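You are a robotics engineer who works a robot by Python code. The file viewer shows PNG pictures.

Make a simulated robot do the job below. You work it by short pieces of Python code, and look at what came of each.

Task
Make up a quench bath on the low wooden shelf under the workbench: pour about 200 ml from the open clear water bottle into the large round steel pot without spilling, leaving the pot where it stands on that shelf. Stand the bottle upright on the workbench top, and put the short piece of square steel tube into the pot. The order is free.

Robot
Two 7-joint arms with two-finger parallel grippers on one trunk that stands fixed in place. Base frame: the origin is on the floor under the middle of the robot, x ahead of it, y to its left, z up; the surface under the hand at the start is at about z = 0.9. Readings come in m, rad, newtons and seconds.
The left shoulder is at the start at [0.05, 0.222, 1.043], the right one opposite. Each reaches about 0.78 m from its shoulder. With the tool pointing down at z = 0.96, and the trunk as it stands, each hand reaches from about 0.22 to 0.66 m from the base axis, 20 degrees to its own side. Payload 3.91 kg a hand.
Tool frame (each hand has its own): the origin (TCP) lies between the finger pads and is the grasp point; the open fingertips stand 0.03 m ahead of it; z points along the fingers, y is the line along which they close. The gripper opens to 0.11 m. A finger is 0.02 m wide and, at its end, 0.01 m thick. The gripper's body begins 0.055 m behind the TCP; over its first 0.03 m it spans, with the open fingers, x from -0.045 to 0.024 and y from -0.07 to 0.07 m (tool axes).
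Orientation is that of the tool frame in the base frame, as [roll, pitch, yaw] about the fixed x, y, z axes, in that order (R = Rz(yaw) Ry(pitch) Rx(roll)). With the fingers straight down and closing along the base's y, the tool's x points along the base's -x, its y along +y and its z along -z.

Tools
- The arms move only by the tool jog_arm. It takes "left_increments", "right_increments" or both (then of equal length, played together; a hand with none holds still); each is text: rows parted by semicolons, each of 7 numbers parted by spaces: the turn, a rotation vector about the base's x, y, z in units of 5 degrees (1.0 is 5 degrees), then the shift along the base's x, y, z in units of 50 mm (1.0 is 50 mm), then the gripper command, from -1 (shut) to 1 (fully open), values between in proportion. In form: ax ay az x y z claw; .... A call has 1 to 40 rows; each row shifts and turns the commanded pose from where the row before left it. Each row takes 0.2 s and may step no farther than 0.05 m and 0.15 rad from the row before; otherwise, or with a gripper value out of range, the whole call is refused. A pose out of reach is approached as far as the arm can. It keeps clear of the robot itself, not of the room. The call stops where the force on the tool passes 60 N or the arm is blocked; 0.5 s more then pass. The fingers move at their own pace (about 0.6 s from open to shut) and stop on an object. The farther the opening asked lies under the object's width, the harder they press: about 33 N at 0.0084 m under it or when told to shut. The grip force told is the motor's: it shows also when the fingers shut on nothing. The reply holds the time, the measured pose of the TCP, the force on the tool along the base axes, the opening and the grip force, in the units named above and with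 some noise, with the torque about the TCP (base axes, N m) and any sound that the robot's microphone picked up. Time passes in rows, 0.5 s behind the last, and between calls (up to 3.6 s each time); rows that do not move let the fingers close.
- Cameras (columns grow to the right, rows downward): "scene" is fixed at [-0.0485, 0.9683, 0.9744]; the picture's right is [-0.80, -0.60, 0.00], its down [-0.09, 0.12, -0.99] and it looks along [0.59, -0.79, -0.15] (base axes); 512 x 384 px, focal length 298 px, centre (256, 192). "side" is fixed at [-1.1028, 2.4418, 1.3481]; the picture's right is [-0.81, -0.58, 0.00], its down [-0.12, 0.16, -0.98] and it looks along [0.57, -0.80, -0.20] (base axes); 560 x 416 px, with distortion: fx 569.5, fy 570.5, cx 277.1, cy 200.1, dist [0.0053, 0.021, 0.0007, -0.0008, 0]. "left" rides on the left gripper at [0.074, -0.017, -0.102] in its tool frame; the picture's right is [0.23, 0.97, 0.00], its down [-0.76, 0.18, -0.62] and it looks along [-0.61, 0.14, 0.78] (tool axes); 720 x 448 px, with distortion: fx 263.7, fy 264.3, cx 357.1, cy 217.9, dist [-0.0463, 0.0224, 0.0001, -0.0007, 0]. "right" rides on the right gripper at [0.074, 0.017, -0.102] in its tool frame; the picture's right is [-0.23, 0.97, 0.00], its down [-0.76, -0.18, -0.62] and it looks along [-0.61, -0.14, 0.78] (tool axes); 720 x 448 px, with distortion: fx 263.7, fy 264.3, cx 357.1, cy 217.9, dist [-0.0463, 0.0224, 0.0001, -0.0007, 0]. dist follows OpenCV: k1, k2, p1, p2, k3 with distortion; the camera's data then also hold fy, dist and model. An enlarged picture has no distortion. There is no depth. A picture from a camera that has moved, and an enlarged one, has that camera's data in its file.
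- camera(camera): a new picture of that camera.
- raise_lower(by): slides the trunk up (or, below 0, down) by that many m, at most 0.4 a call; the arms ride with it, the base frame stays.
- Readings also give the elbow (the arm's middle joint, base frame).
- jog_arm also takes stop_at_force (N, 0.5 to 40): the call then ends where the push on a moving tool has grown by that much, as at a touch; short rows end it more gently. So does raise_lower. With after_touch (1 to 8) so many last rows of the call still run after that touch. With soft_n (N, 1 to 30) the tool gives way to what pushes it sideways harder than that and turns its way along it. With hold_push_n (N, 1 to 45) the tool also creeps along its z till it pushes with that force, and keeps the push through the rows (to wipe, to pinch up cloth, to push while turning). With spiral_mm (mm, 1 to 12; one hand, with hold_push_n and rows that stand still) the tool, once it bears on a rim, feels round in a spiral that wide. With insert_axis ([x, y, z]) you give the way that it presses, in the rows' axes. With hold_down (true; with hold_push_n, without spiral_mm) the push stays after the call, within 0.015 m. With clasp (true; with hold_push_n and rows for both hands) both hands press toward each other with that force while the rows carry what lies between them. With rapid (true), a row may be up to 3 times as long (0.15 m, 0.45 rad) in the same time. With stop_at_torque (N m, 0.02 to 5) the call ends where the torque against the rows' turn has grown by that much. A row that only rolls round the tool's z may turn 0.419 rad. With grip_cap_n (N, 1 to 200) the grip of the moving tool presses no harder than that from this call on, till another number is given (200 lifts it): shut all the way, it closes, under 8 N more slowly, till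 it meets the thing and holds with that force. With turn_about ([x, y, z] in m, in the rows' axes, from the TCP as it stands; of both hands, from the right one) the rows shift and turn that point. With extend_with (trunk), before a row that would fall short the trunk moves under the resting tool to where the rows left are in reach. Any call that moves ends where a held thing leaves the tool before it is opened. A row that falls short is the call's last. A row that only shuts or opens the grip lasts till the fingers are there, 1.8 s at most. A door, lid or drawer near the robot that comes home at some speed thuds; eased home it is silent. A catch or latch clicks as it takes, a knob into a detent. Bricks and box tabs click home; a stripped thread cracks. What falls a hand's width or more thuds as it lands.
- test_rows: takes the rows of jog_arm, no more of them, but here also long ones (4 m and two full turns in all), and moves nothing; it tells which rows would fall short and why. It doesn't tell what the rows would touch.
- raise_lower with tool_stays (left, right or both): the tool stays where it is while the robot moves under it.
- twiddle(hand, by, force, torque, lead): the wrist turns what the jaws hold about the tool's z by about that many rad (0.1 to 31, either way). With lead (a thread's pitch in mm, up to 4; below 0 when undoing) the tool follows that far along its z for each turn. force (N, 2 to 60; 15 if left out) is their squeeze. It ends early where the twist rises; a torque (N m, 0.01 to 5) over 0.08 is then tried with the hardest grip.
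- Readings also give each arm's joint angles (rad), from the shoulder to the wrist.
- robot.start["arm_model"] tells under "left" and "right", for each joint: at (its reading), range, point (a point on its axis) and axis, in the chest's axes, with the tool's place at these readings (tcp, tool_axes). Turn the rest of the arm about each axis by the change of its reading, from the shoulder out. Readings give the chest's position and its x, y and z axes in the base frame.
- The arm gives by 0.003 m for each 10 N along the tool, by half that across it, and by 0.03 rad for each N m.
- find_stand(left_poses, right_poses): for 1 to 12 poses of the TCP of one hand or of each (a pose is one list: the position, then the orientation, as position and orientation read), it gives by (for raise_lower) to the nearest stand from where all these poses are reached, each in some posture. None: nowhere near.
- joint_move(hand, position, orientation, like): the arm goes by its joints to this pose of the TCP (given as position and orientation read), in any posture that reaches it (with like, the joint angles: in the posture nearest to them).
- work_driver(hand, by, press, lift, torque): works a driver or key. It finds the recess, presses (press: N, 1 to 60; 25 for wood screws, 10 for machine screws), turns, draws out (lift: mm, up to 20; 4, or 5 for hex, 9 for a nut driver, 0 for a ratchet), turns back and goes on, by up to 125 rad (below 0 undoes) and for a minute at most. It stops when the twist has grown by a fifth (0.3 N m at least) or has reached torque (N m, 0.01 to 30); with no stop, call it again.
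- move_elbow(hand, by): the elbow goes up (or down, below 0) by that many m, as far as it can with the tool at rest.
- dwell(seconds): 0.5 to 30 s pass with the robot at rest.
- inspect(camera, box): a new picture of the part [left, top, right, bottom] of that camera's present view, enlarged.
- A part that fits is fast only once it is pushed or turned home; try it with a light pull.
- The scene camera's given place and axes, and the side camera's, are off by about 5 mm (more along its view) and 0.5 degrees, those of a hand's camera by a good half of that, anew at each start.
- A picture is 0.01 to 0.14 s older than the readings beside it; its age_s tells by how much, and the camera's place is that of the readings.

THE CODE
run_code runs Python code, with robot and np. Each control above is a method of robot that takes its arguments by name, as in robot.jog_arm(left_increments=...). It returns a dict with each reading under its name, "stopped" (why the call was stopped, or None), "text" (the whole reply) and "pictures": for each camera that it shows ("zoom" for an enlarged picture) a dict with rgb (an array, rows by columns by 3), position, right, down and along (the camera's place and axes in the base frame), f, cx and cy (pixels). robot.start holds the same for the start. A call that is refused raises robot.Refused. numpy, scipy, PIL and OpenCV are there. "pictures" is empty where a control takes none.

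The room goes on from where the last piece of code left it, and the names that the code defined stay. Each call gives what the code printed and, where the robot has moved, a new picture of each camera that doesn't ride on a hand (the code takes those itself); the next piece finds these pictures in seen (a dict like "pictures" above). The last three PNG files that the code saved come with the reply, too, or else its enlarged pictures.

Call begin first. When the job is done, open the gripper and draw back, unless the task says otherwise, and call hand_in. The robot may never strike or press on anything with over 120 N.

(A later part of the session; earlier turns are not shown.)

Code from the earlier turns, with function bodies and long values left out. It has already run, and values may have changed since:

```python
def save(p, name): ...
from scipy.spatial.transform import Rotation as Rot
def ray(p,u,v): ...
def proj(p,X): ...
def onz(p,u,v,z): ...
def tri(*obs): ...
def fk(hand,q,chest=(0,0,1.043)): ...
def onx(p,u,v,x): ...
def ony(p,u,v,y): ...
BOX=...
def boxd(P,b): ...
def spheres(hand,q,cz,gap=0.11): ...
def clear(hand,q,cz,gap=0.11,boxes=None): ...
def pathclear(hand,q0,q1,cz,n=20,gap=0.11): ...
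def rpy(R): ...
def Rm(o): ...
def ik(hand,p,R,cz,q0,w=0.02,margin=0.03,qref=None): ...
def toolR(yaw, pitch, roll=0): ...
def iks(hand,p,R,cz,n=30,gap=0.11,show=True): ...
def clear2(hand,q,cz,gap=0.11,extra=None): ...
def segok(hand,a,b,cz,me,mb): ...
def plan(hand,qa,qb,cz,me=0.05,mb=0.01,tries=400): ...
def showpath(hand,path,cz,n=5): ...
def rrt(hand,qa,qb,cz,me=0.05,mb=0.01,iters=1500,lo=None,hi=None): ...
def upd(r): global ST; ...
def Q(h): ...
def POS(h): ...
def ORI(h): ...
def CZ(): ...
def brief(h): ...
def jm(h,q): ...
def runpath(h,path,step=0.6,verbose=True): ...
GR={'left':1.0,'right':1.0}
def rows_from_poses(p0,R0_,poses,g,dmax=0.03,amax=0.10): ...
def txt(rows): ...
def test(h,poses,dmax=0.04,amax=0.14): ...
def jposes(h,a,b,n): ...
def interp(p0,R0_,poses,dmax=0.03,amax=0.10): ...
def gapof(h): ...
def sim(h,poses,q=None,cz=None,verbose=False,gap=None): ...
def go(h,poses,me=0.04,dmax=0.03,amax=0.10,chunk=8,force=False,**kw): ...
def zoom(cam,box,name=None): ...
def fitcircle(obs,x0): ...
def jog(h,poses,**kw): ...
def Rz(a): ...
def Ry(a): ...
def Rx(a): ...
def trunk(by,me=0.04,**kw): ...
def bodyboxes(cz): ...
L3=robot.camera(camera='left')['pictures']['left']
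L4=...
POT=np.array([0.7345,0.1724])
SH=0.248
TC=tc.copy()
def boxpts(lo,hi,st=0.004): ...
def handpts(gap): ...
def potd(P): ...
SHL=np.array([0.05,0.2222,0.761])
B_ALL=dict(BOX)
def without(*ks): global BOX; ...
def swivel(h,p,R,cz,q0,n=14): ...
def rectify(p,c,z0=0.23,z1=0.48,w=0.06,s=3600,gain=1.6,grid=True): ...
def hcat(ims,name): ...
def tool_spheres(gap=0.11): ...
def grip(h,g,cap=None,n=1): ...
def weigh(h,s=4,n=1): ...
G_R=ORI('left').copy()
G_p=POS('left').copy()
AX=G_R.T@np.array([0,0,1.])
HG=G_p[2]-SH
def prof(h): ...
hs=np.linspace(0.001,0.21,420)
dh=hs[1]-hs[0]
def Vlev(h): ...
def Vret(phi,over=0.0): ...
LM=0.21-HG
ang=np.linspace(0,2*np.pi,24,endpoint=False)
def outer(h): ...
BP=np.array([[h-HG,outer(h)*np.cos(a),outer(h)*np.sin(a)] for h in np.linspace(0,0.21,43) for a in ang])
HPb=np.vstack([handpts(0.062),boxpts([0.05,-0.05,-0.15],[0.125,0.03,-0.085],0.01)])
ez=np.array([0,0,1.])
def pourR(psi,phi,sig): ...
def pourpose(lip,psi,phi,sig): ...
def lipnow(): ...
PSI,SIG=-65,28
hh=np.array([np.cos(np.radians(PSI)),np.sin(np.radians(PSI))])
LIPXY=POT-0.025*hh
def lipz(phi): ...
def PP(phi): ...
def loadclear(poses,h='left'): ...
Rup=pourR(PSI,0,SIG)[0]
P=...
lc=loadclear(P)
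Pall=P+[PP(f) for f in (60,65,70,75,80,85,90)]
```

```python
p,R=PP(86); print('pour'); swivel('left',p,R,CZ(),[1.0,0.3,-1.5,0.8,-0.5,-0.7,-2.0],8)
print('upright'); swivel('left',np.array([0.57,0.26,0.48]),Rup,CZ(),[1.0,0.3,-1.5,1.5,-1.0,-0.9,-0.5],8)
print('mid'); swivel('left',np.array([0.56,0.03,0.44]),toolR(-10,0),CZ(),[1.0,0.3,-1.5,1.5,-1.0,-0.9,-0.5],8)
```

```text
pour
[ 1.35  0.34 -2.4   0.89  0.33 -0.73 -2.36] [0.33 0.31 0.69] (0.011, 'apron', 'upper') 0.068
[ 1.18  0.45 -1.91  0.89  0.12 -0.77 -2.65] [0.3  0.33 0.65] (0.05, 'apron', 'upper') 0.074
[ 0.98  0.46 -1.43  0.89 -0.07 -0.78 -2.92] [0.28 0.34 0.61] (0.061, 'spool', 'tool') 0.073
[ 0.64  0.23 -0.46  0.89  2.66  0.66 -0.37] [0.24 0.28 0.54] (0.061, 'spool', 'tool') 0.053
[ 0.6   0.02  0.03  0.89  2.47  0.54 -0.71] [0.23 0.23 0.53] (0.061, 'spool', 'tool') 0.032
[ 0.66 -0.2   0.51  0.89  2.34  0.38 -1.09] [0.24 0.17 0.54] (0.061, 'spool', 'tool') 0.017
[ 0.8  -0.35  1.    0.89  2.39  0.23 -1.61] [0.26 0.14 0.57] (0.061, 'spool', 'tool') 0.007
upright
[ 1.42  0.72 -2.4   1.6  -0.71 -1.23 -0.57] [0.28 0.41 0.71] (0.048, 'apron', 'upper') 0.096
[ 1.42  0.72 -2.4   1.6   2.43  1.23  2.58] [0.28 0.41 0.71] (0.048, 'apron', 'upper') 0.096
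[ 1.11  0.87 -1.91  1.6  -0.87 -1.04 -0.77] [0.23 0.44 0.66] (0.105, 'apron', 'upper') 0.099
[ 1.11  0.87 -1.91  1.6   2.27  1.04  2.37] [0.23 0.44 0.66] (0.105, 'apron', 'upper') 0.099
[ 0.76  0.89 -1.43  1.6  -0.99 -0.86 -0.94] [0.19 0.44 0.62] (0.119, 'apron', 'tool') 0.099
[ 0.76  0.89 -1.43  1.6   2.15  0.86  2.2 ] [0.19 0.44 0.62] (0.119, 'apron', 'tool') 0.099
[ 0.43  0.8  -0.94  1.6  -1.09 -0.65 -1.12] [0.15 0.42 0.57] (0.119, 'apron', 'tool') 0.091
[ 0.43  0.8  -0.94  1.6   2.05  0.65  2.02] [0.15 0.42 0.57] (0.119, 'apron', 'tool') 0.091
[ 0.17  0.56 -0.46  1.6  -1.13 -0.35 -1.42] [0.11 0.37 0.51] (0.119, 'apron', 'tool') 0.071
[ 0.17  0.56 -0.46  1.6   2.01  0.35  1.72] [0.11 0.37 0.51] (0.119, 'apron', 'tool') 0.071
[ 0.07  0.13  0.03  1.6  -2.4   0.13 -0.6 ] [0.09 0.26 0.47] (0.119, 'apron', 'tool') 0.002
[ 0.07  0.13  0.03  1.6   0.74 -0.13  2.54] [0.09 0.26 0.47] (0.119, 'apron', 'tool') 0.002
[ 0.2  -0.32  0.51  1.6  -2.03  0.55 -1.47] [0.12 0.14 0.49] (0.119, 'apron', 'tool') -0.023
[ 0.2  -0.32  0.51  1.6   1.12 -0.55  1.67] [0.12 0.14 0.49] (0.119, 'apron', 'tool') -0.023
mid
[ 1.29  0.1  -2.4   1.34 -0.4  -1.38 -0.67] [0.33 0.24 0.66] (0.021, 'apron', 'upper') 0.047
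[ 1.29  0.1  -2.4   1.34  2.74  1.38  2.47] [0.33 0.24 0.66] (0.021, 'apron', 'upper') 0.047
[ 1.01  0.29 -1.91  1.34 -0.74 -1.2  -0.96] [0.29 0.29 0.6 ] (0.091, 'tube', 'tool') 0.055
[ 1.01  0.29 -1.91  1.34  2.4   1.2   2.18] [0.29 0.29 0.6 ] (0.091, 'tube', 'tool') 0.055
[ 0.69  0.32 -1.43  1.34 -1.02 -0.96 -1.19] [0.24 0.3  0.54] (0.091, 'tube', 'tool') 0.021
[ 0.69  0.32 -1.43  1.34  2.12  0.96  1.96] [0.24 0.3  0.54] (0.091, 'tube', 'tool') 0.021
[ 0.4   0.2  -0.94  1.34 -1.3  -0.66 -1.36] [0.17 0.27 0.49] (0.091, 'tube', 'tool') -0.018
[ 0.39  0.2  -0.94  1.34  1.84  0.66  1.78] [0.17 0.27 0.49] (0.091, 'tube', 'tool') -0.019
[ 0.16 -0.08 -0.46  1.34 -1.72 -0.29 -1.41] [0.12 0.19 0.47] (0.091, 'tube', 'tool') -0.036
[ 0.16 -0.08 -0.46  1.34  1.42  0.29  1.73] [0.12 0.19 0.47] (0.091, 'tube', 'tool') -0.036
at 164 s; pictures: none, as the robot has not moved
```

```python
def pourR(psi,phi,sig):
    h=np.array([np.cos(np.radians(psi)),np.sin(np.radians(psi)),0]); k=np.cross(ez,h)
    R0_=toolR(psi+90-sig if psi<0 else psi-90+sig,0); a0=R0_@AX
    v=np.cross(a0,ez); R0_=Rot.from_rotvec(v).as_matrix()@R0_
    return Rot.from_rotvec(k*np.radians(phi)).as_matrix()@R0_,h
for PSI,SIG in ((55,25),(65,25),(55,15)):
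    hh=np.array([np.cos(np.radians(PSI)),np.sin(np.radians(PSI))]); LIPXY=POT-0.025*hh
    for f in (50,86):
        p,R=PP(f); print(PSI,SIG,f,p.round(3),'wrist',np.linalg.norm(p-0.19*R[:,2]-SHL).round(3),potd(np.vstack([BP,HPb])@R.T+p).min().round(3))
    swivel('left',p,R,CZ(),[1.0,0.3,-1.5,0.8,-0.5,-0.7,0.5],8)
```

```text
55 25 50 [0.664 0.072 0.432] wrist 0.526 0.032
55 25 86 [0.652 0.054 0.395] wrist 0.544 0.019
[ 1.33  0.17 -2.4   0.9  -0.98 -0.38  1.37] [0.33 0.26 0.68] (0.009, 'apron', 'upper') 0.053
[ 1.33  0.17 -2.4   0.9   2.16  0.38 -1.77] [0.33 0.26 0.68] (0.009, 'apron', 'upper') 0.053
[ 1.16  0.28 -1.91  0.9  -1.02 -0.2   0.96] [0.31 0.29 0.64] (0.052, 'apron', 'upper') 0.06
[ 1.16  0.28 -1.91  0.9   2.12  0.2  -2.18] [0.31 0.29 0.64] (0.052, 'apron', 'upper') 0.06
[ 0.95  0.3  -1.43  0.9   0.1  -0.07 -0.6 ] [0.29 0.29 0.6 ] (0.069, 'shelf', 'tool') 0.059
[ 0.76  0.22 -0.94  0.9  -2.11  0.21  1.18] [0.26 0.27 0.56] (0.069, 'shelf', 'tool') 0.051
[ 0.76  0.22 -0.94  0.9   1.03 -0.21 -1.96] [0.26 0.27 0.56] (0.069, 'shelf', 'tool') 0.051
[ 0.61  0.06 -0.46  0.9  -2.18  0.4   0.77] [0.24 0.23 0.53] (0.069, 'shelf', 'tool') 0.035
[ 0.61  0.06 -0.46  0.9   0.96 -0.4  -2.37] [0.24 0.23 0.53] (0.069, 'shelf', 'tool') 0.035
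[ 0.57 -0.16  0.03  0.9  -2.38  0.58  0.45] [0.22 0.17 0.53] (0.069, 'shelf', 'tool') 0.017
[ 0.57 -0.16  0.03  0.9   0.76 -0.58 -2.69] [0.22 0.17 0.53] (0.069, 'shelf', 'tool') 0.017
[ 0.63 -0.37  0.51  0.9  -2.61  0.72  0.15] [0.23 0.12 0.55] (0.069, 'shelf', 'tool') -0.002
[ 0.63 -0.37  0.51  0.9   0.53 -0.72 -2.98] [0.23 0.12 0.55] (0.069, 'shelf', 'tool') -0.002
65 25 50 [0.682 0.061 0.432] wrist 0.544 0.032
65 25 86 [0.673 0.042 0.395] wrist 0.557 0.019
[ 1.3   0.05 -2.4   0.77 -0.49 -0.38  1.03] [0.33 0.22 0.67] (0.017, 'apron', 'upper') 0.043
[ 1.3   0.05 -2.4   0.77  2.65  0.38 -2.11] [0.33 0.22 0.67] (0.017, 'apron', 'upper') 0.043
[ 1.15  0.15 -1.91  0.77 -0.47 -0.29  0.52] [0.32 0.25 0.63] (0.053, 'apron', 'upper') 0.048
[ 1.14  0.15 -1.91  0.77  2.67  0.29 -2.63] [0.32 0.25 0.63] (0.054, 'apron', 'upper') 0.048
[ 0.96  0.17 -1.43  0.77 -0.25 -0.22 -0.18] [0.3  0.25 0.6 ] (0.069, 'shelf', 'tool') 0.047
[ 0.8   0.1  -0.94  0.77  0.17 -0.21 -1.07] [0.27 0.24 0.56] (0.069, 'shelf', 'tool') 0.04
[ 0.8   0.1  -0.94  0.77  0.17 -0.21 -1.07] [0.27 0.24 0.56] (0.069, 'shelf', 'tool') 0.04
[ 0.67 -0.04 -0.46  0.77  0.45 -0.28 -1.85] [0.25 0.2  0.54] (0.069, 'shelf', 'tool') 0.027
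[ 0.67 -0.04 -0.46  0.77  0.45 -0.28 -1.85] [0.25 0.2  0.54] (0.069, 'shelf', 'tool') 0.027
[ 0.63 -0.23  0.03  0.77 -2.65  0.37  0.73] [0.24 0.16 0.54] (0.069, 'shelf', 'tool') 0.011
[ 0.63 -0.23  0.03  0.77  0.49 -0.37 -2.42] [0.24 0.16 0.54] (0.069, 'shelf', 'tool') 0.011
55 15 50 [0.664 0.072 0.432] wrist 0.537 0.034
55 15 86 [0.652 0.054 0.395] wrist 0.554 0.019
[ 1.25  0.15 -2.4   0.8  -1.13 -0.58  1.5 ] [0.33 0.25 0.65] (0.032, 'apron', 'upper') 0.051
[ 1.25  0.15 -2.4   0.8   2.01  0.58 -1.64] [0.33 0.25 0.65] (0.033, 'apron', 'upper') 0.051
[ 1.09  0.26 -1.91  0.81 -1.48 -0.39  1.39] [0.31 0.28 0.62] (0.069, 'shelf', 'tool') 0.057
[ 1.09  0.26 -1.91  0.8   1.66  0.39 -1.75] [0.31 0.28 0.62] (0.069, 'shelf', 'tool') 0.057
[ 0.9   0.27 -1.43  0.81 -2.03 -0.21  1.5 ] [0.28 0.28 0.58] (0.069, 'shelf', 'tool') 0.056
[ 0.9   0.27 -1.43  0.8   1.11  0.21 -1.63] [0.28 0.28 0.58] (0.069, 'shelf', 'tool') 0.056
[ 0.73  0.2  -0.94  0.8  -0.4   0.13 -0.55] [0.25 0.27 0.55] (0.069, 'shelf', 'tool') 0.049
[ 0.6   0.06 -0.46  0.8  -1.43  0.3   0.03] [0.23 0.23 0.53] (0.069, 'shelf', 'tool') 0.029
[ 0.56 -0.14  0.03  0.8  -1.88  0.51 -0.02] [0.22 0.18 0.52] (0.069, 'shelf', 'tool') 0.019
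[ 0.61 -0.33  0.51  0.8  -2.21  0.69 -0.18] [0.23 0.14 0.54] (0.069, 'shelf', 'tool') 0.003
at 164 s; pictures: none, as the robot has not moved
```

```python
ok=go('left',[(np.array([0.575,-0.01,0.42]),ORI('left'))],me=0.03,dmax=0.01)
r=upd(robot.move_elbow(hand='left',by=-0.06)); brief('left')
def pourpath():
    return [(np.array([0.59,0.0,0.45]),pourR(PSI,0,SIG)[0]),(np.array([0.63,0.04,0.465]),pourR(PSI,12,SIG)[0])]+[PP(f) for f in (30,40,50,55)]
for PSI,SIG in ((55,33),(60,30),(65,25),(65,32),(70,28)):
    hh=np.array([np.cos(np.radians(PSI)),np.sin(np.radians(PSI))]); LIPXY=POT-0.025*hh
    Pall=pourpath()+[PP(f) for f in (60,65,70,75,80,85,90)]
    print(PSI,SIG,loadclear(Pall),sim('left',Pall),test('left',Pall)['text'][:200])
```

```text
sim (0.057, 'apron', 'upper') body 0.034 ikerr 0.0 qend [ 1.15  0.03 -2.28  1.11 -0.5  -1.24 -0.7 ] | every row is in reach
left t 165.6 pos [ 0.5742 -0.009   0.4193] z [ 0.978 -0.207 -0.003] x [0.004 0.004 1.   ] F [1.1, -0.2, -3.5] gap 0.061 gf 18.9 q [ 1.11  0.06 -2.19  1.12 -0.57 -1.22 -0.75] el [0.3136, 0.2267, 0.6168] cz 0.762 stopped None
clear (0.068, 'apron', 'upper')
left t 166.8 pos [ 0.5741 -0.0092  0.4191] z [ 0.978 -0.208 -0.002] x [0.003 0.004 1.   ] F [-0.6, 1.1, -3.6] gap 0.061 gf 19.2 q [ 0.83  0.17 -1.66  1.12 -0.94 -1.   -1.  ] el [0.2708, 0.2537, 0.5605] cz 0.7598 stopped None
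55 33 (np.float64(0.015), np.float64(0.085)) ((0.052, 'apron', 'upper'), 0.041, 0.0001, array([ 1.1509,  0.3023, -1.7571,  0.915 ,  0.8245, -0.1117, -0.9293])) every row is in reach
60 30 (np.float64(0.015), np.float64(0.084)) ((0.085, 'apron', 'upper'), 0.039, 0.0, array([ 1.0191,  0.2561, -1.486 ,  0.8656,  0.4997, -0.1853, -0.8161])) every row is in reach
65 25 (np.float64(0.016), np.float64(0.084)) ((0.085, 'shelf', 'tool'), 0.039, 0.0, array([ 0.9161,  0.1759, -1.2725,  0.7851,  0.0064, -0.1875, -0.5132])) every row is in reach
65 32 (np.float64(0.015), np.float64(0.082)) ((0.085, 'shelf', 'tool'), 0.031, 0.0, array([ 0.9436,  0.1654, -1.2373,  0.7907,  0.5   , -0.3106, -1.0128])) every row is in reach
70 28 (np.float64(0.015), np.float64(0.082)) ((0.085, 'shelf', 'tool'), 0.03, 0.0, array([ 0.9132,  0.083 , -1.1533,  0.6904,  0.115 , -0.2767, -0.7009])) every row is in reach
at 167 s; pictures: scene, side
```

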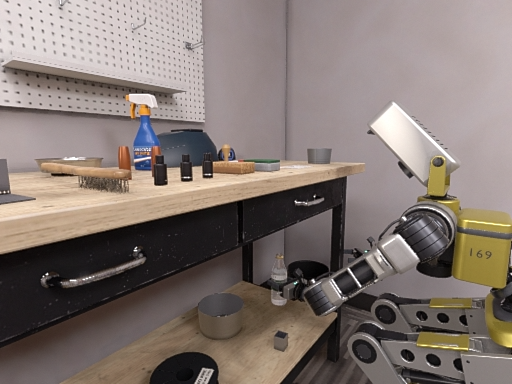

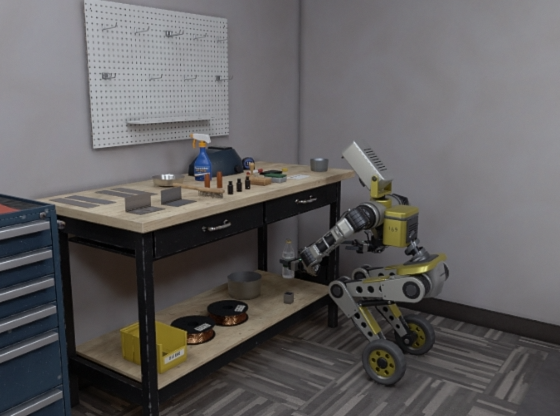

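```python
PSI,SIG=65,32
hh=np.array([np.cos(np.radians(PSI)),np.sin(np.radians(PSI))]); LIPXY=POT-0.025*hh
P=pourpath(); lc=loadclear(P); print(lc)
if min(lc)>0.02:
    ok=go('left',P,me=0.04,dmax=0.012,amax=0.05,chunk=14)
    print(lipnow(),LIPXY); weigh('left',8)
    save(robot.camera(camera='left')['pictures']['left'],'a.png')
    Rz1=zoom('right',[215,70,405,190],'b.png')
    Sz1=zoom('scene',[180,255,300,345],'c.png')
    print(proj(Sz1,lipnow()[0]),proj(Rz1,lipnow()[0]))
```

```text
(np.float64(0.027), np.float64(0.082))
sim (0.091, 'tube', 'tool') body 0.031 ikerr 0.0 qend [ 0.9   0.13 -1.18  0.89 -0.21 -0.62 -0.96] | every row is in reach
left t 173.7 pos [0.6808 0.0553 0.4252] z [ 0.894 -0.089 -0.439] x [0.351 0.748 0.564] F [0.4, -0.6, -4.7] gap 0.061 gf 19.1 q [ 0.89  0.12 -1.16  0.88 -0.21 -0.61 -0.98] el [0.2877, 0.2357, 0.5798] cz 0.7598 stopped None
clear (0.115, 'apron', 'upper')
(array([0.7251, 0.1494, 0.4839]), np.float64(55.29633441085566)) [0.7239 0.1497]
mean force [[-0.04, 0.02, -4.07]]
[[186.1613  73.2984]] [[261.3848  26.8322]]
at 182 s; pictures: scene, side, a.png, b.png, c.png
```

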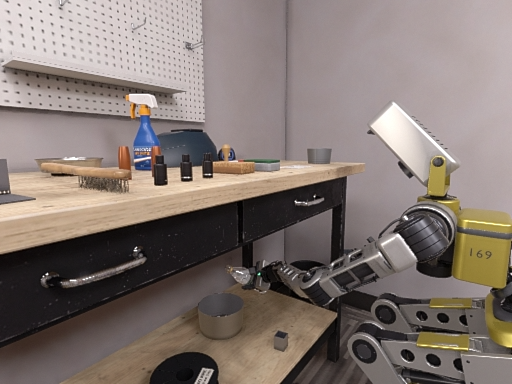

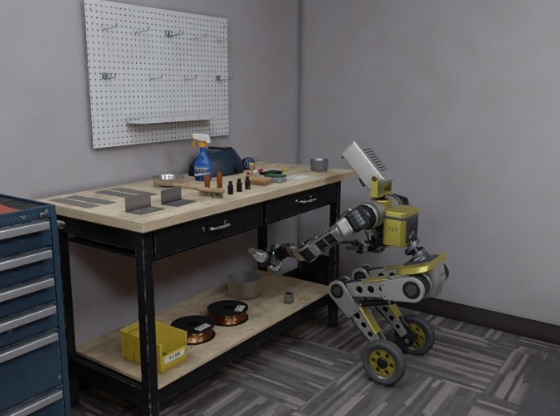

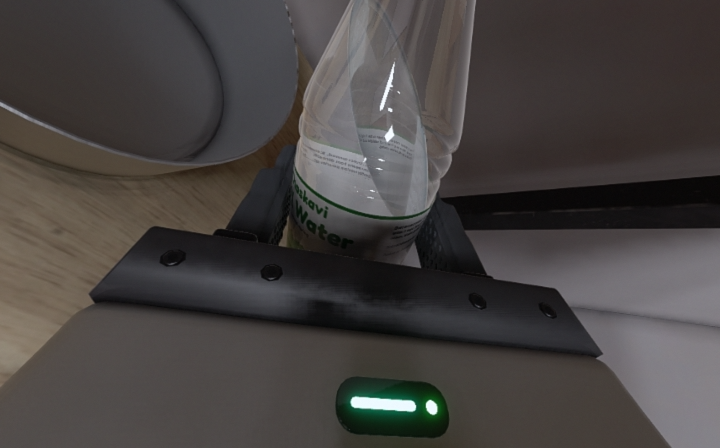

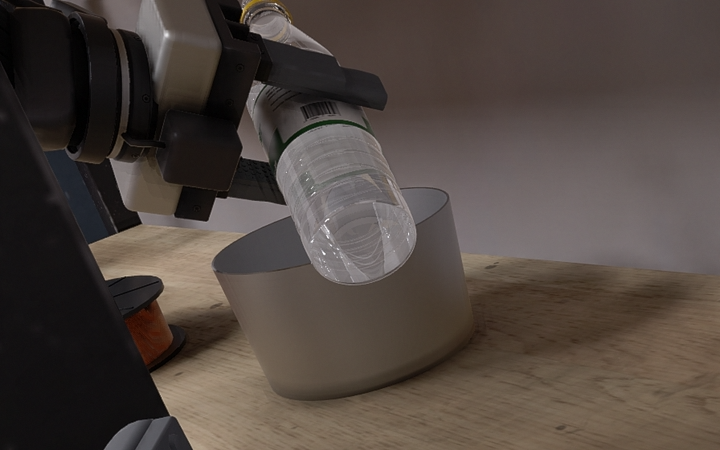

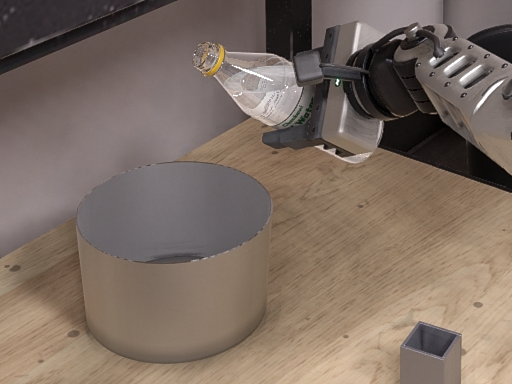

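```python
P=[PP(f) for f in (60,65,70)]; lc=loadclear(P); print(lc)
if lc[0]>0.012:
    ok=go('left',P,me=0.04,dmax=0.008,amax=0.025,chunk=30)
    print(lipnow(),LIPXY); W4=weigh('left',10)
    save(robot.camera(camera='left')['pictures']['left'],'a.png')
    Rz1=zoom('right',[215,70,405,190],'b.png')
    Sz1=zoom('scene',[180,265,290,347],'c.png')
```

```text
(np.float64(0.015), np.float64(0.085))
sim (0.09, 'shelf', 'tool') body 0.039 ikerr 0.0 qend [ 0.87  0.09 -1.11  0.78 -0.05 -0.45 -0.94] | every row is in reach
left t 184.5 pos [0.6746 0.0427 0.391 ] z [ 0.846 -0.193 -0.497] x [0.394 0.855 0.338] F [0.5, 0.4, -3.6] gap 0.061 gf 18.3 q [ 0.86  0.08 -1.1   0.77 -0.08 -0.45 -0.93] el [0.2817, 0.2274, 0.572] cz 0.7598 stopped None
clear (0.09, 'shelf', 'tool')
(array([0.723 , 0.1475, 0.4216]), np.float64(69.8491822593535)) [0.7239 0.1497]
mean force [[-0.07, -0.07, -4.18]]
at 195 s; pictures: scene, side, a.png, b.png, c.png
```

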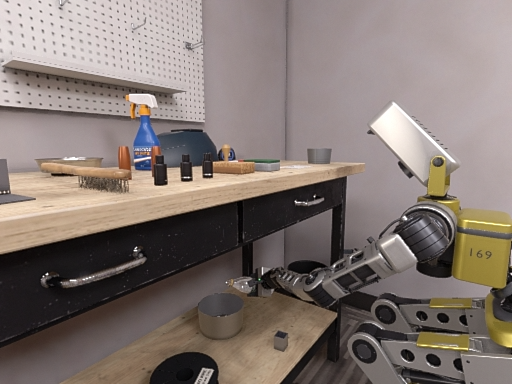

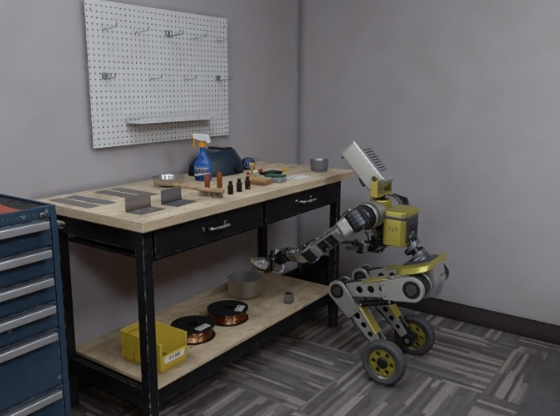

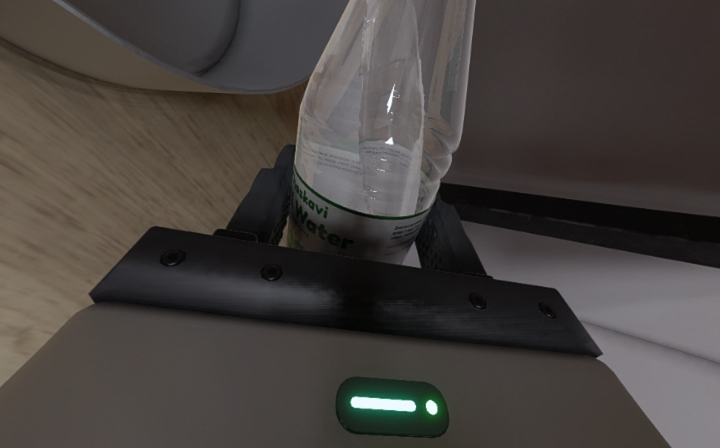

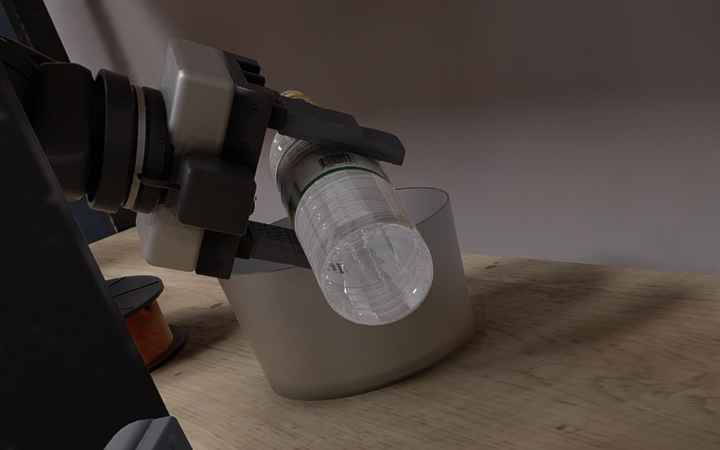

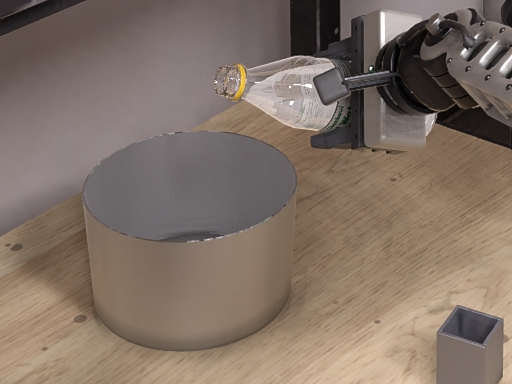

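```python
WB=4.14
def tilt(f0,f1,step=0.6):
    n=max(1,int(np.ceil(abs(f1-f0)/step))); poses=[PP(f) for f in np.linspace(f0,f1,n+1)[1:]]
    w=sim('left',poses)[0]; assert w[0]>0.04,w
    rows=rows_from_poses(*PP(f0),poses,GR['left'])
    r=upd(robot.jog_arm(left_increments=txt(rows))); print('stopped',r['stopped'],'short' if 'out of reach' in r['text'] else '',lipnow(),r['left_force'])
tilt(70,82)
Sz=zoom('scene',[180,265,290,347],'a.png')
for s in (1,2,4,6):
    w=weigh('left',s); print(' out ml',round((WB+w[2])/9.81*1000))
Sz=zoom('scene',[180,265,290,347],'b.png')
save(robot.camera(camera='left')['pictures']['left'],'c.png'); print(lipnow())
```

```text
stopped None  (array([0.7237, 0.1482, 0.3984]), np.float64(81.65210449851303)) [-0.5, 0.0, -3.7]
mean force [[-0.1, -0.04, -4.12]]
 out ml 2
mean force [[-0.02, 0.1, -3.76]]
 out ml 39
mean force [[-0.05, -0.08, -3.45]]
 out ml 70
mean force [[-0.06, -0.02, -3.38]]
 out ml 77
(array([0.7237, 0.1482, 0.3985]), np.float64(81.65210449851303))
at 213 s; pictures: scene, side, a.png, b.png, c.png
```

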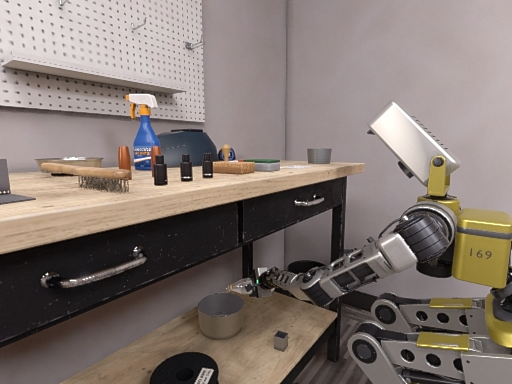

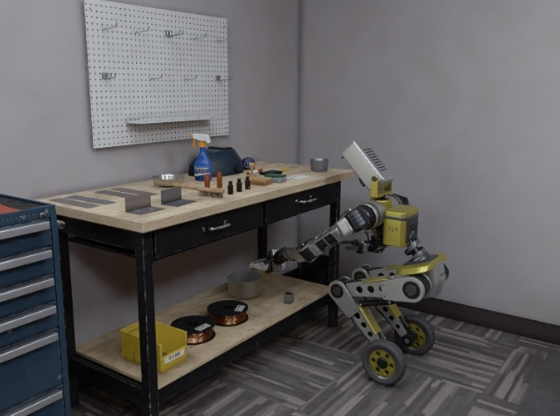

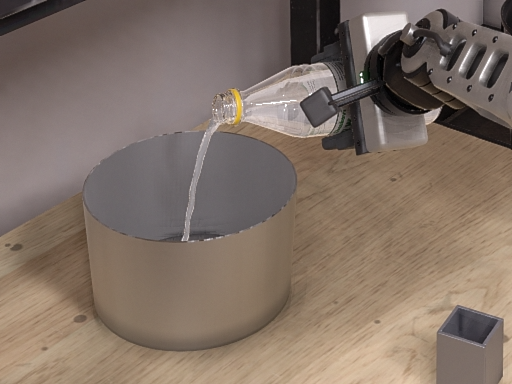

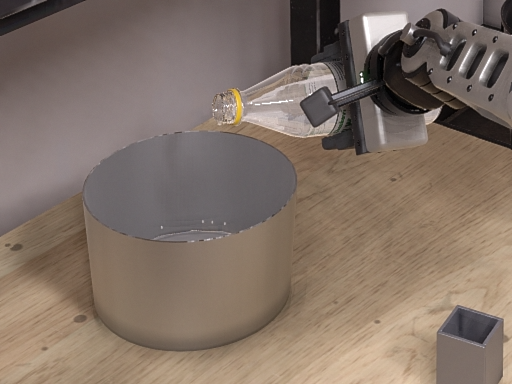

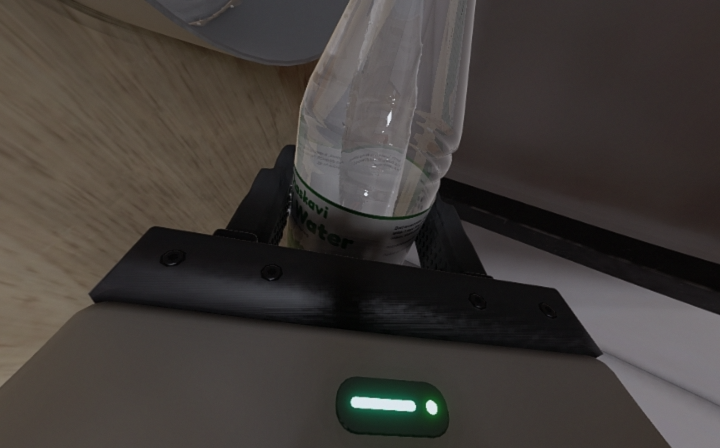

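```python
w=weigh('left',8); print(' out ml',round((WB+w[2])/9.81*1000))
tilt(82,85.5,0.4)
Sz=zoom('scene',[180,265,290,347],'a.png')
for s in (4,5,10):
    w=weigh('left',s); print(' out ml',round((WB+w[2])/9.81*1000))
Sz=zoom('scene',[180,265,290,347],'b.png'); print(lipnow())
```

```text
mean force [[0.01, 0.08, -3.29]]
 out ml 87
stopped None  (array([0.7231, 0.148 , 0.3943]), np.float64(84.97506146130893)) [-0.3, 0.1, -3.3]
mean force [[-0.06, -0.02, -2.92]]
 out ml 124
mean force [[-0.04, 0.02, -2.78]]
 out ml 139
mean force [[0.07, 0.0, -2.87]]
 out ml 129
(array([0.7231, 0.1479, 0.3945]), np.float64(84.97506146130893))
at 246 s; pictures: scene, side, a.png, b.png
```

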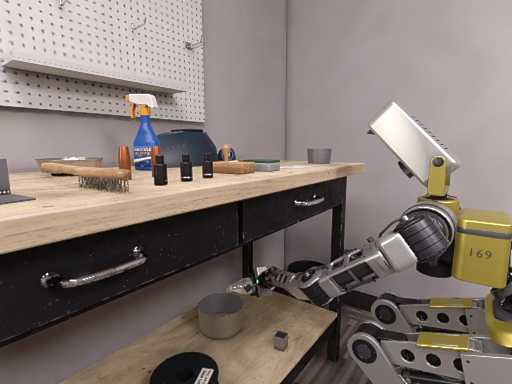

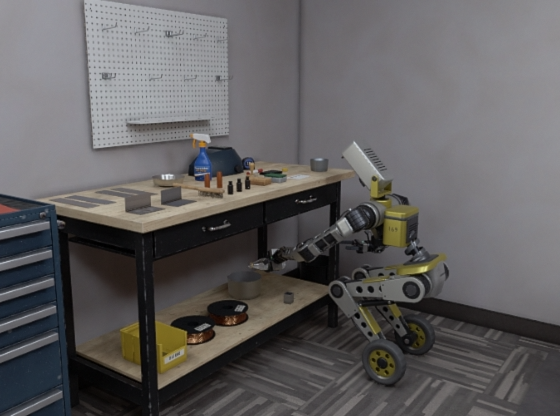

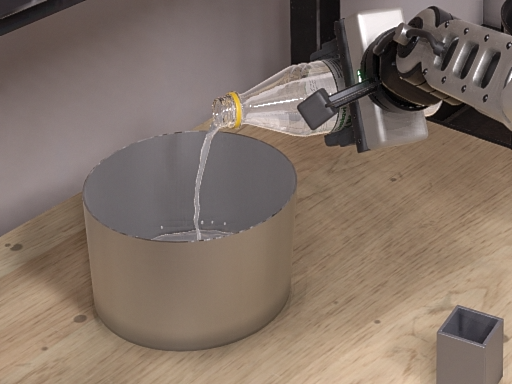

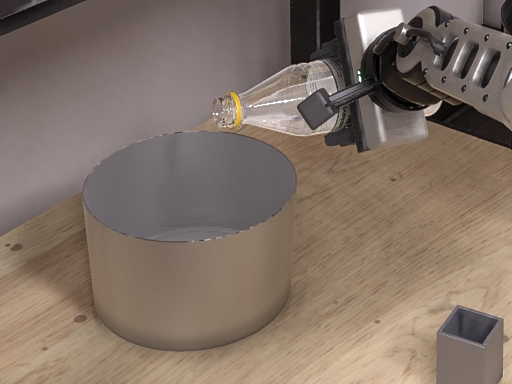

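```python
w=weigh('left',10); print(' out ml',round((WB+w[2])/9.81*1000))
tilt(85.5,88.0,0.4)
Sz=zoom('scene',[180,265,290,347],'a.png')
for s in (6,10,10):
    w=weigh('left',s); print(' out ml',round((WB+w[2])/9.81*1000))
save(robot.camera(camera='left')['pictures']['left'],'c.png'); print(lipnow())
```

```text
mean force [[-0.04, 0.05, -2.69]]
 out ml 148
stopped None  (array([0.723 , 0.1476, 0.3896]), np.float64(87.61073056597755)) [0.0, 0.6, -2.0]
mean force [[0.06, -0.06, -2.31]]
 out ml 187
mean force [[0.07, 0.02, -2.22]]
 out ml 196
mean force [[-0.01, -0.01, -2.07]]
 out ml 211
(array([0.7231, 0.1476, 0.39  ]), np.float64(87.61086159048021))
at 284 s; pictures: scene, side, a.png, c.png
```

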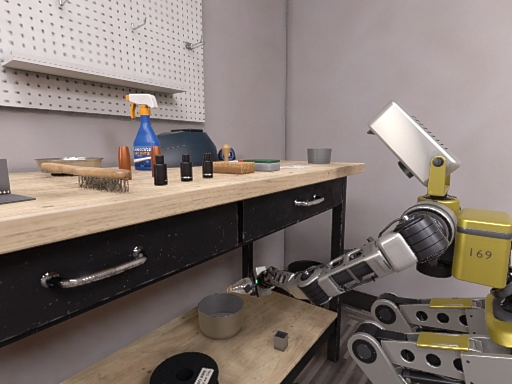

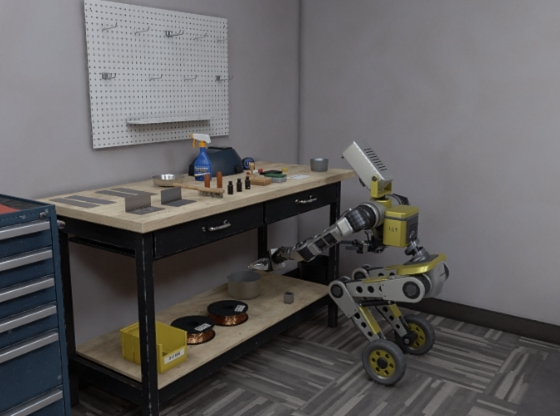

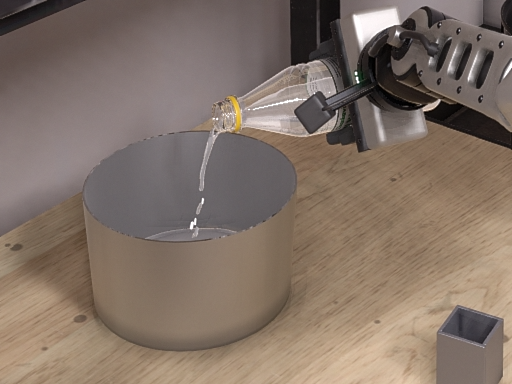

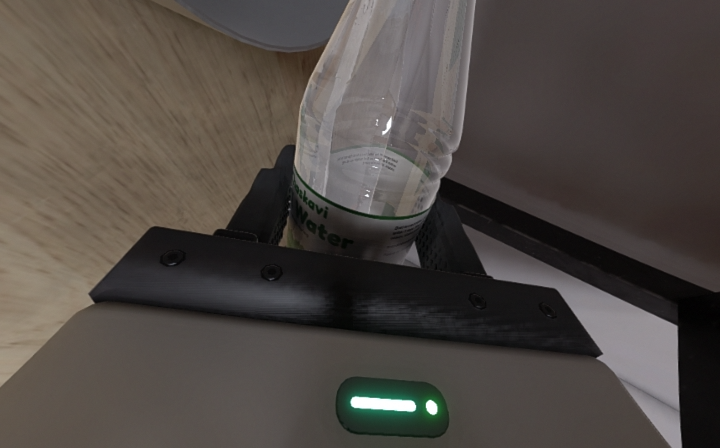

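```python
tilt(88,70,1.0)
w=weigh('left',15,3); print(' out ml',round((WB+w[2])/9.81*1000))
Sz=zoom('scene',[180,265,290,347],'a.png')
```

```text
stopped None  (array([0.7244, 0.1482, 0.4205]), np.float64(69.50521144408387)) [-0.8, 0.0, -1.8]
mean force [[0.08, -0.03, -2.15], [-0.03, 0.06, -2.11], [0.06, -0.01, -2.18]]
 out ml 203
at 333 s; pictures: scene, side, a.png
```

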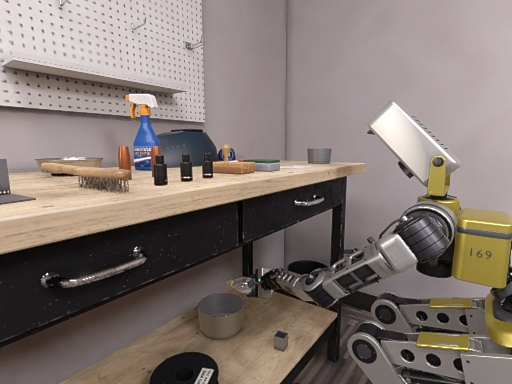

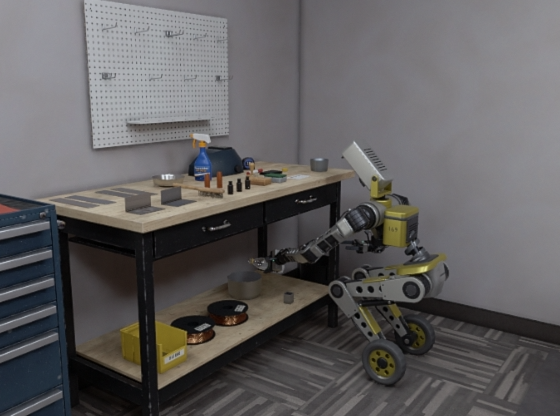

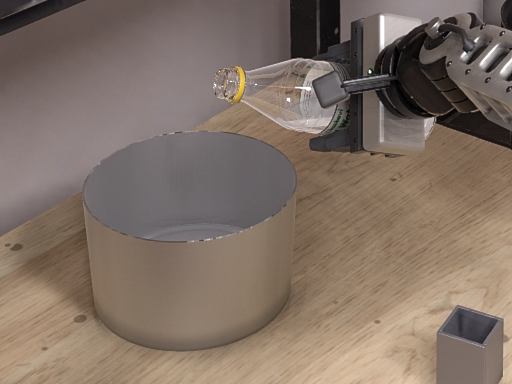

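```python
P=[PP(f) for f in (65,60,55)]+pourpath()[::-1][1:]+[(np.array([0.577,-0.016,0.40]),G_R)]
lc=loadclear(P); print(lc)
if lc[0]>0.012:
    ok=go('left',P,me=0.04,dmax=0.015,amax=0.06,chunk=14)
    w=weigh('left',10); print(' out ml',round((WB+w[2])/9.81*1000))
    save(robot.camera(camera='left')['pictures']['left'],'a.png')
    Bz=zoom('right',[195,70,410,210],'b.png')
    Sz=zoom('scene',[180,250,320,355],'c.png')
```

```text
(np.float64(0.015), np.float64(0.06))
sim (0.071, 'tube', 'tool') body 0.029 ikerr 0.0 qend [ 0.8   0.11 -1.66  1.   -1.   -0.98 -0.94] | every row is in reach
left t 340.2 pos [ 0.5784 -0.0174  0.4008] z [ 0.979 -0.206  0.001] x [-0.     0.003  1.   ] F [-0.4, -0.1, -2.3] gap 0.061 gf 18.7 q [ 0.82  0.09 -1.69  0.98 -0.98 -1.   -0.93] el [0.2653, 0.2263, 0.555] cz 0.7598 stopped None
clear (0.072, 'tube', 'tool')
mean force [[-0.03, 0.0, -2.18]]
 out ml 200
at 350 s; pictures: scene, side, a.png, b.png, c.png
```

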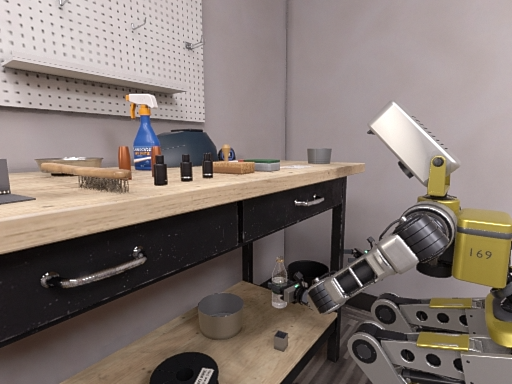

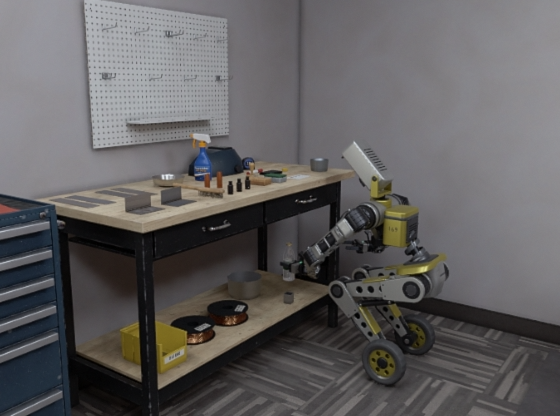

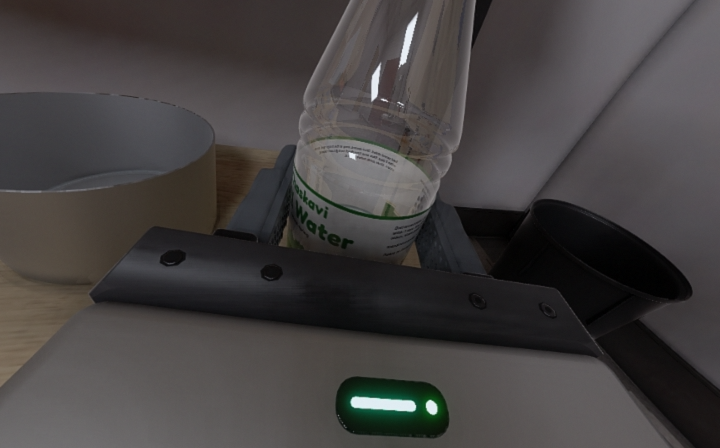

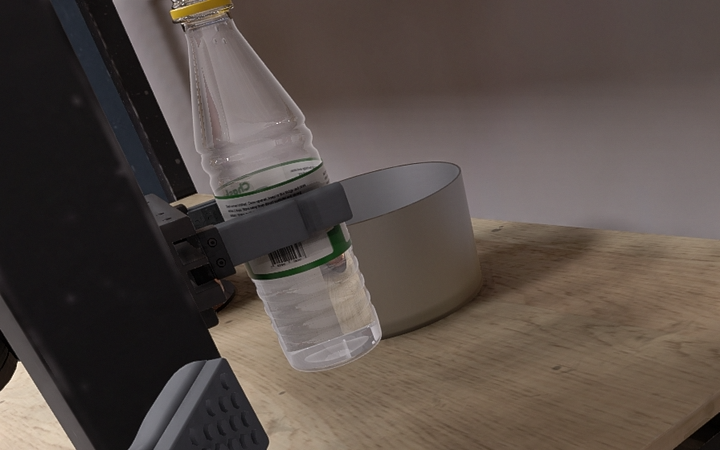

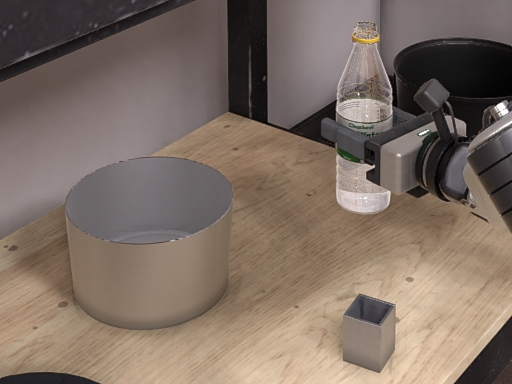

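```python
B3=np.array([0.570,-0.016])
ok=go('left',[(np.r_[B3,0.346],G_R)],me=0.02,dmax=0.01)
if ok:
    r=jog('left',[(np.r_[B3,0.335],G_R)],dmax=0.0015,stop_at_force=2.5); brief('left'); w=weigh('left',2)
    if w[2]<-1.2:
        r=jog('left',[(POS('left')+[0,0,-0.001],ORI('left'))]); brief('left'); w=weigh('left',2)
save(zoom('right',[195,85,410,225]),'b.png')
```

```text
sim (0.038, 'tube', 'tool') body 0.004 ikerr 0.0 qend [ 0.75 -0.04 -1.76  0.66 -1.1  -0.98 -0.68] | every row is in reach
left t 352.7 pos [ 0.5687 -0.0165  0.3459] z [ 0.977 -0.212 -0.004] x [0.006 0.008 1.   ] F [-0.4, -0.5, -1.8] gap 0.061 gf 18.2 q [ 0.88 -0.1  -2.2   0.66 -0.71 -1.1  -0.57] el [0.2651, 0.1783, 0.5653] cz 0.7594 stopped None
clear (0.037, 'tube', 'tool')
STOPPED stopped in row 7 (left hand): the force on the tool changed by as much as was asked; the commanded pose now lies on the row's line, as far along as the tool got
left t 355.2 pos [ 0.5709 -0.0168  0.3388] z [ 0.977 -0.214 -0.001] x [0.002 0.006 1.   ] F [-0.1, -0.4, -0.6] gap 0.061 gf 18.5 q [ 0.91 -0.21 -2.56  0.55 -0.42 -1.12 -0.42] el [0.2658, 0.1477, 0.5716] cz 0.7622 stopped stopped in row 7 (left hand): the force on the tool changed by as much as was asked; the commanded pose now lies on the row's line, as far along as the tool got
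mean force [[0.5, -0.07, -0.42]]
at 357 s; pictures: scene, side, b.png
```

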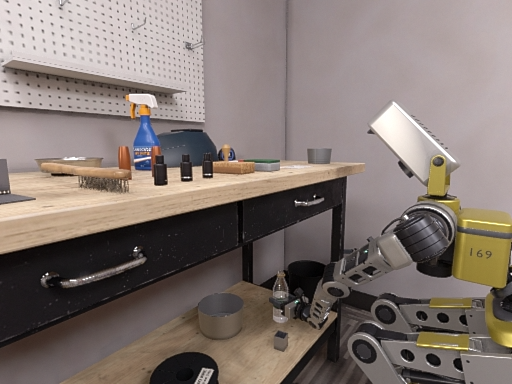

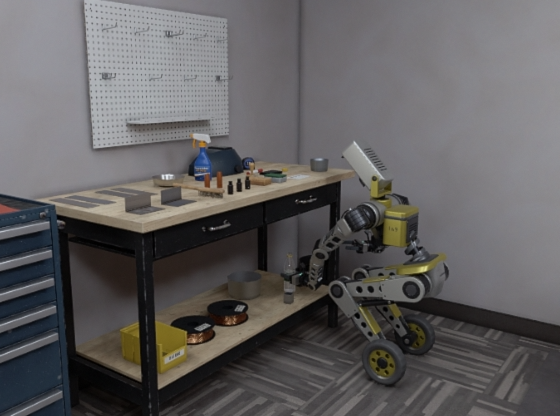

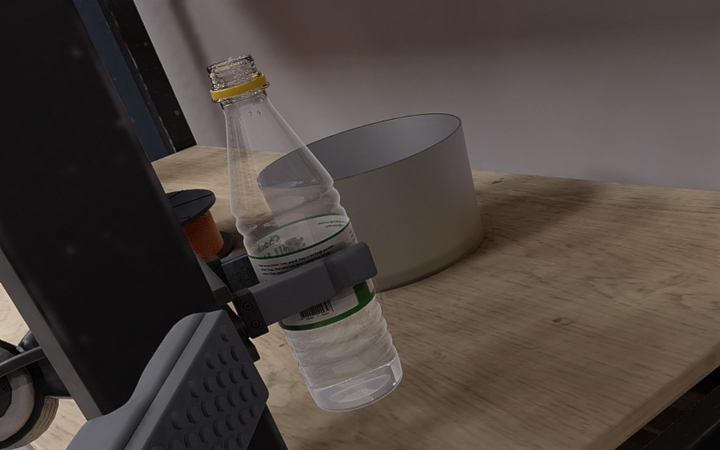

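```python
grip('left',0.3,n=2); grip('left',0.9,n=2)
B3=POS('left')[:2].copy(); print(B3)
h12=np.array([np.cos(np.radians(-12)),np.sin(np.radians(-12)),0])
ok=go('left',[(np.r_[B3,0.375]-0.01*h12,toolR(-12,12)),(np.r_[B3,0.40]-0.095*h12,toolR(-12,22))],me=0.02,dmax=0.012,amax=0.06,chunk=20)
B_ALL['bottle']=([B3[0]-0.033,B3[1]-0.033,0.25],[B3[0]+0.033,B3[1]+0.033,0.46]); without()
Rt=toolR(9,45); h9=np.array([np.cos(np.radians(9)),np.sin(np.radians(9)),0])
tip=TC+0.006*h9-[0,0,0.012]; pt=tip-0.03*Rt[:,2]; print(pt)
if ok:
    ok=go('left',[(np.array([0.46,0.07,0.41]),toolR(-5,32)),(pt+[-0.015,0,0.06],Rt)],me=0.015,dmax=0.02,amax=0.08,chunk=20)
    L8=robot.camera(camera='left')['pictures']['left']; save(L8,'a.png')
    Sz=zoom('scene',[180,250,320,355],'c.png')
```

```text
left t 358.0 pos [ 0.5708 -0.0169  0.3387] z [ 0.977 -0.214 -0.001] x [0.003 0.007 1.   ] F [-1.0, -0.4, 0.2] gap 0.0719 gf 0.0 q [ 0.91 -0.21 -2.56  0.55 -0.42 -1.12 -0.42] el [0.2658, 0.1477, 0.5716] cz 0.7622 stopped None
left t 358.8 pos [ 0.5708 -0.0169  0.3387] z [ 0.977 -0.211 -0.001] x [0.002 0.006 1.   ] F [0.3, 0.5, 0.6] gap 0.1049 gf 0.0 q [ 0.91 -0.21 -2.56  0.55 -0.42 -1.12 -0.42] el [0.2658, 0.1477, 0.5716] cz 0.7622 stopped None
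[ 0.5708 -0.0169]
sim (-0.003, 'apron', 'upper') body 0.009 ikerr 0.0 qend [ 1.38  0.05 -2.45  1.64 -0.06 -1.33 -0.76] | every row is in reach
NOT RUN
[0.4626 0.1299 0.3068]
at 359 s; pictures: scene, side
```

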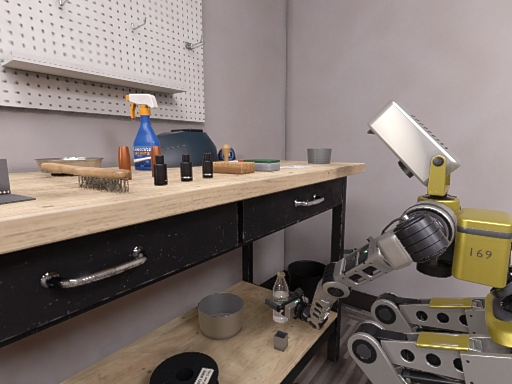

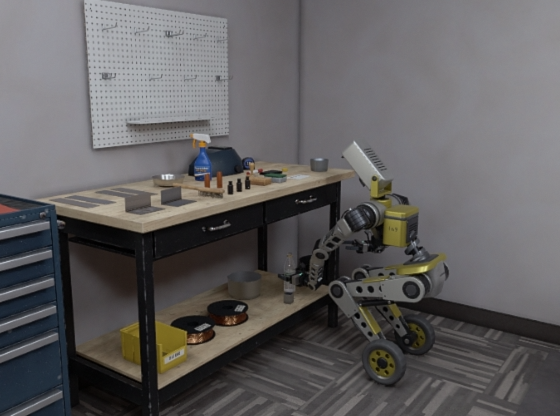

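```python
without('bottle')
ok=go('left',[(np.r_[B3,0.37]-0.01*h12,toolR(-12,10))],me=0.02,dmax=0.012,amax=0.06,chunk=20)
if ok:
    r=upd(robot.move_elbow(hand='left',by=-0.06)); brief('left')
    ok=go('left',[(np.r_[B3,0.40]-0.095*h12,toolR(-12,22))],me=0.03,dmax=0.012,amax=0.06,chunk=20)
without()
if ok:
    ok=go('left',[(np.array([0.46,0.07,0.41]),toolR(-5,32)),(pt+[-0.015,0,0.06],Rt)],me=0.015,dmax=0.02,amax=0.08,chunk=20)
    L8=robot.camera(camera='left')['pictures']['left']; save(L8,'a.png')
    Sz=zoom('scene',[180,250,320,355],'c.png')
```

```text
sim (0.043, 'pot', 'tool') body 0.022 ikerr 0.0 qend [ 1.18 -0.09 -2.48  1.06 -0.24 -1.16 -0.62] | every row is in reach
left t 360.0 pos [ 0.56   -0.0138  0.37  ] z [ 0.964 -0.205 -0.168] x [ 0.164 -0.036  0.986] F [0.6, -0.5, 0.4] gap 0.1049 gf 0.0 q [ 1.14 -0.04 -2.39  1.07 -0.32 -1.16 -0.68] el [0.312, 0.1962, 0.6242] cz 0.7623 stopped None
clear (0.047, 'pot', 'tool')
left t 361.4 pos [ 0.5604 -0.0141  0.3698] z [ 0.963 -0.204 -0.174] x [ 0.171 -0.032  0.985] F [-0.1, 0.1, 0.1] gap 0.1049 gf 0.0 q [ 0.89  0.12 -1.85  1.07 -0.7  -1.   -0.98] el [0.2776, 0.2351, 0.5703] cz 0.7627 stopped None
sim (0.065, 'tube', 'tool') body 0.009 ikerr 0.0 qend [ 0.94  0.33 -1.85  1.64 -0.39 -1.21 -1.3 ] | every row is in reach
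left t 363.5 pos [0.4774 0.0043 0.401 ] z [ 0.909 -0.19  -0.371] x [ 0.362 -0.082  0.929] F [0.5, -0.5, -0.4] gap 0.1049 gf 0.2 q [ 0.92  0.34 -1.82  1.64 -0.41 -1.21 -1.32] el [0.2749, 0.3031, 0.5837] cz 0.7627 stopped None
clear (0.096, 'tube', 'tool')
sim (0.045, 'bottle', 'tool') body 0.015 ikerr 0.0 qend [ 0.91  0.59 -1.71  1.83  0.06 -1.34 -1.36] | every row is in reach
left t 365.6 pos [0.4492 0.1288 0.3664] z [ 0.701  0.104 -0.705] x [0.696 0.112 0.709] F [0.1, -1.1, 0.2] gap 0.1049 gf 0.0 q [ 0.89  0.59 -1.69  1.82  0.05 -1.33 -1.37] el [0.2511, 0.3725, 0.5998] cz 0.7627 stopped None
clear (0.049, 'tube', 'tool')
at 366 s; pictures: scene, side, a.png, c.png
```

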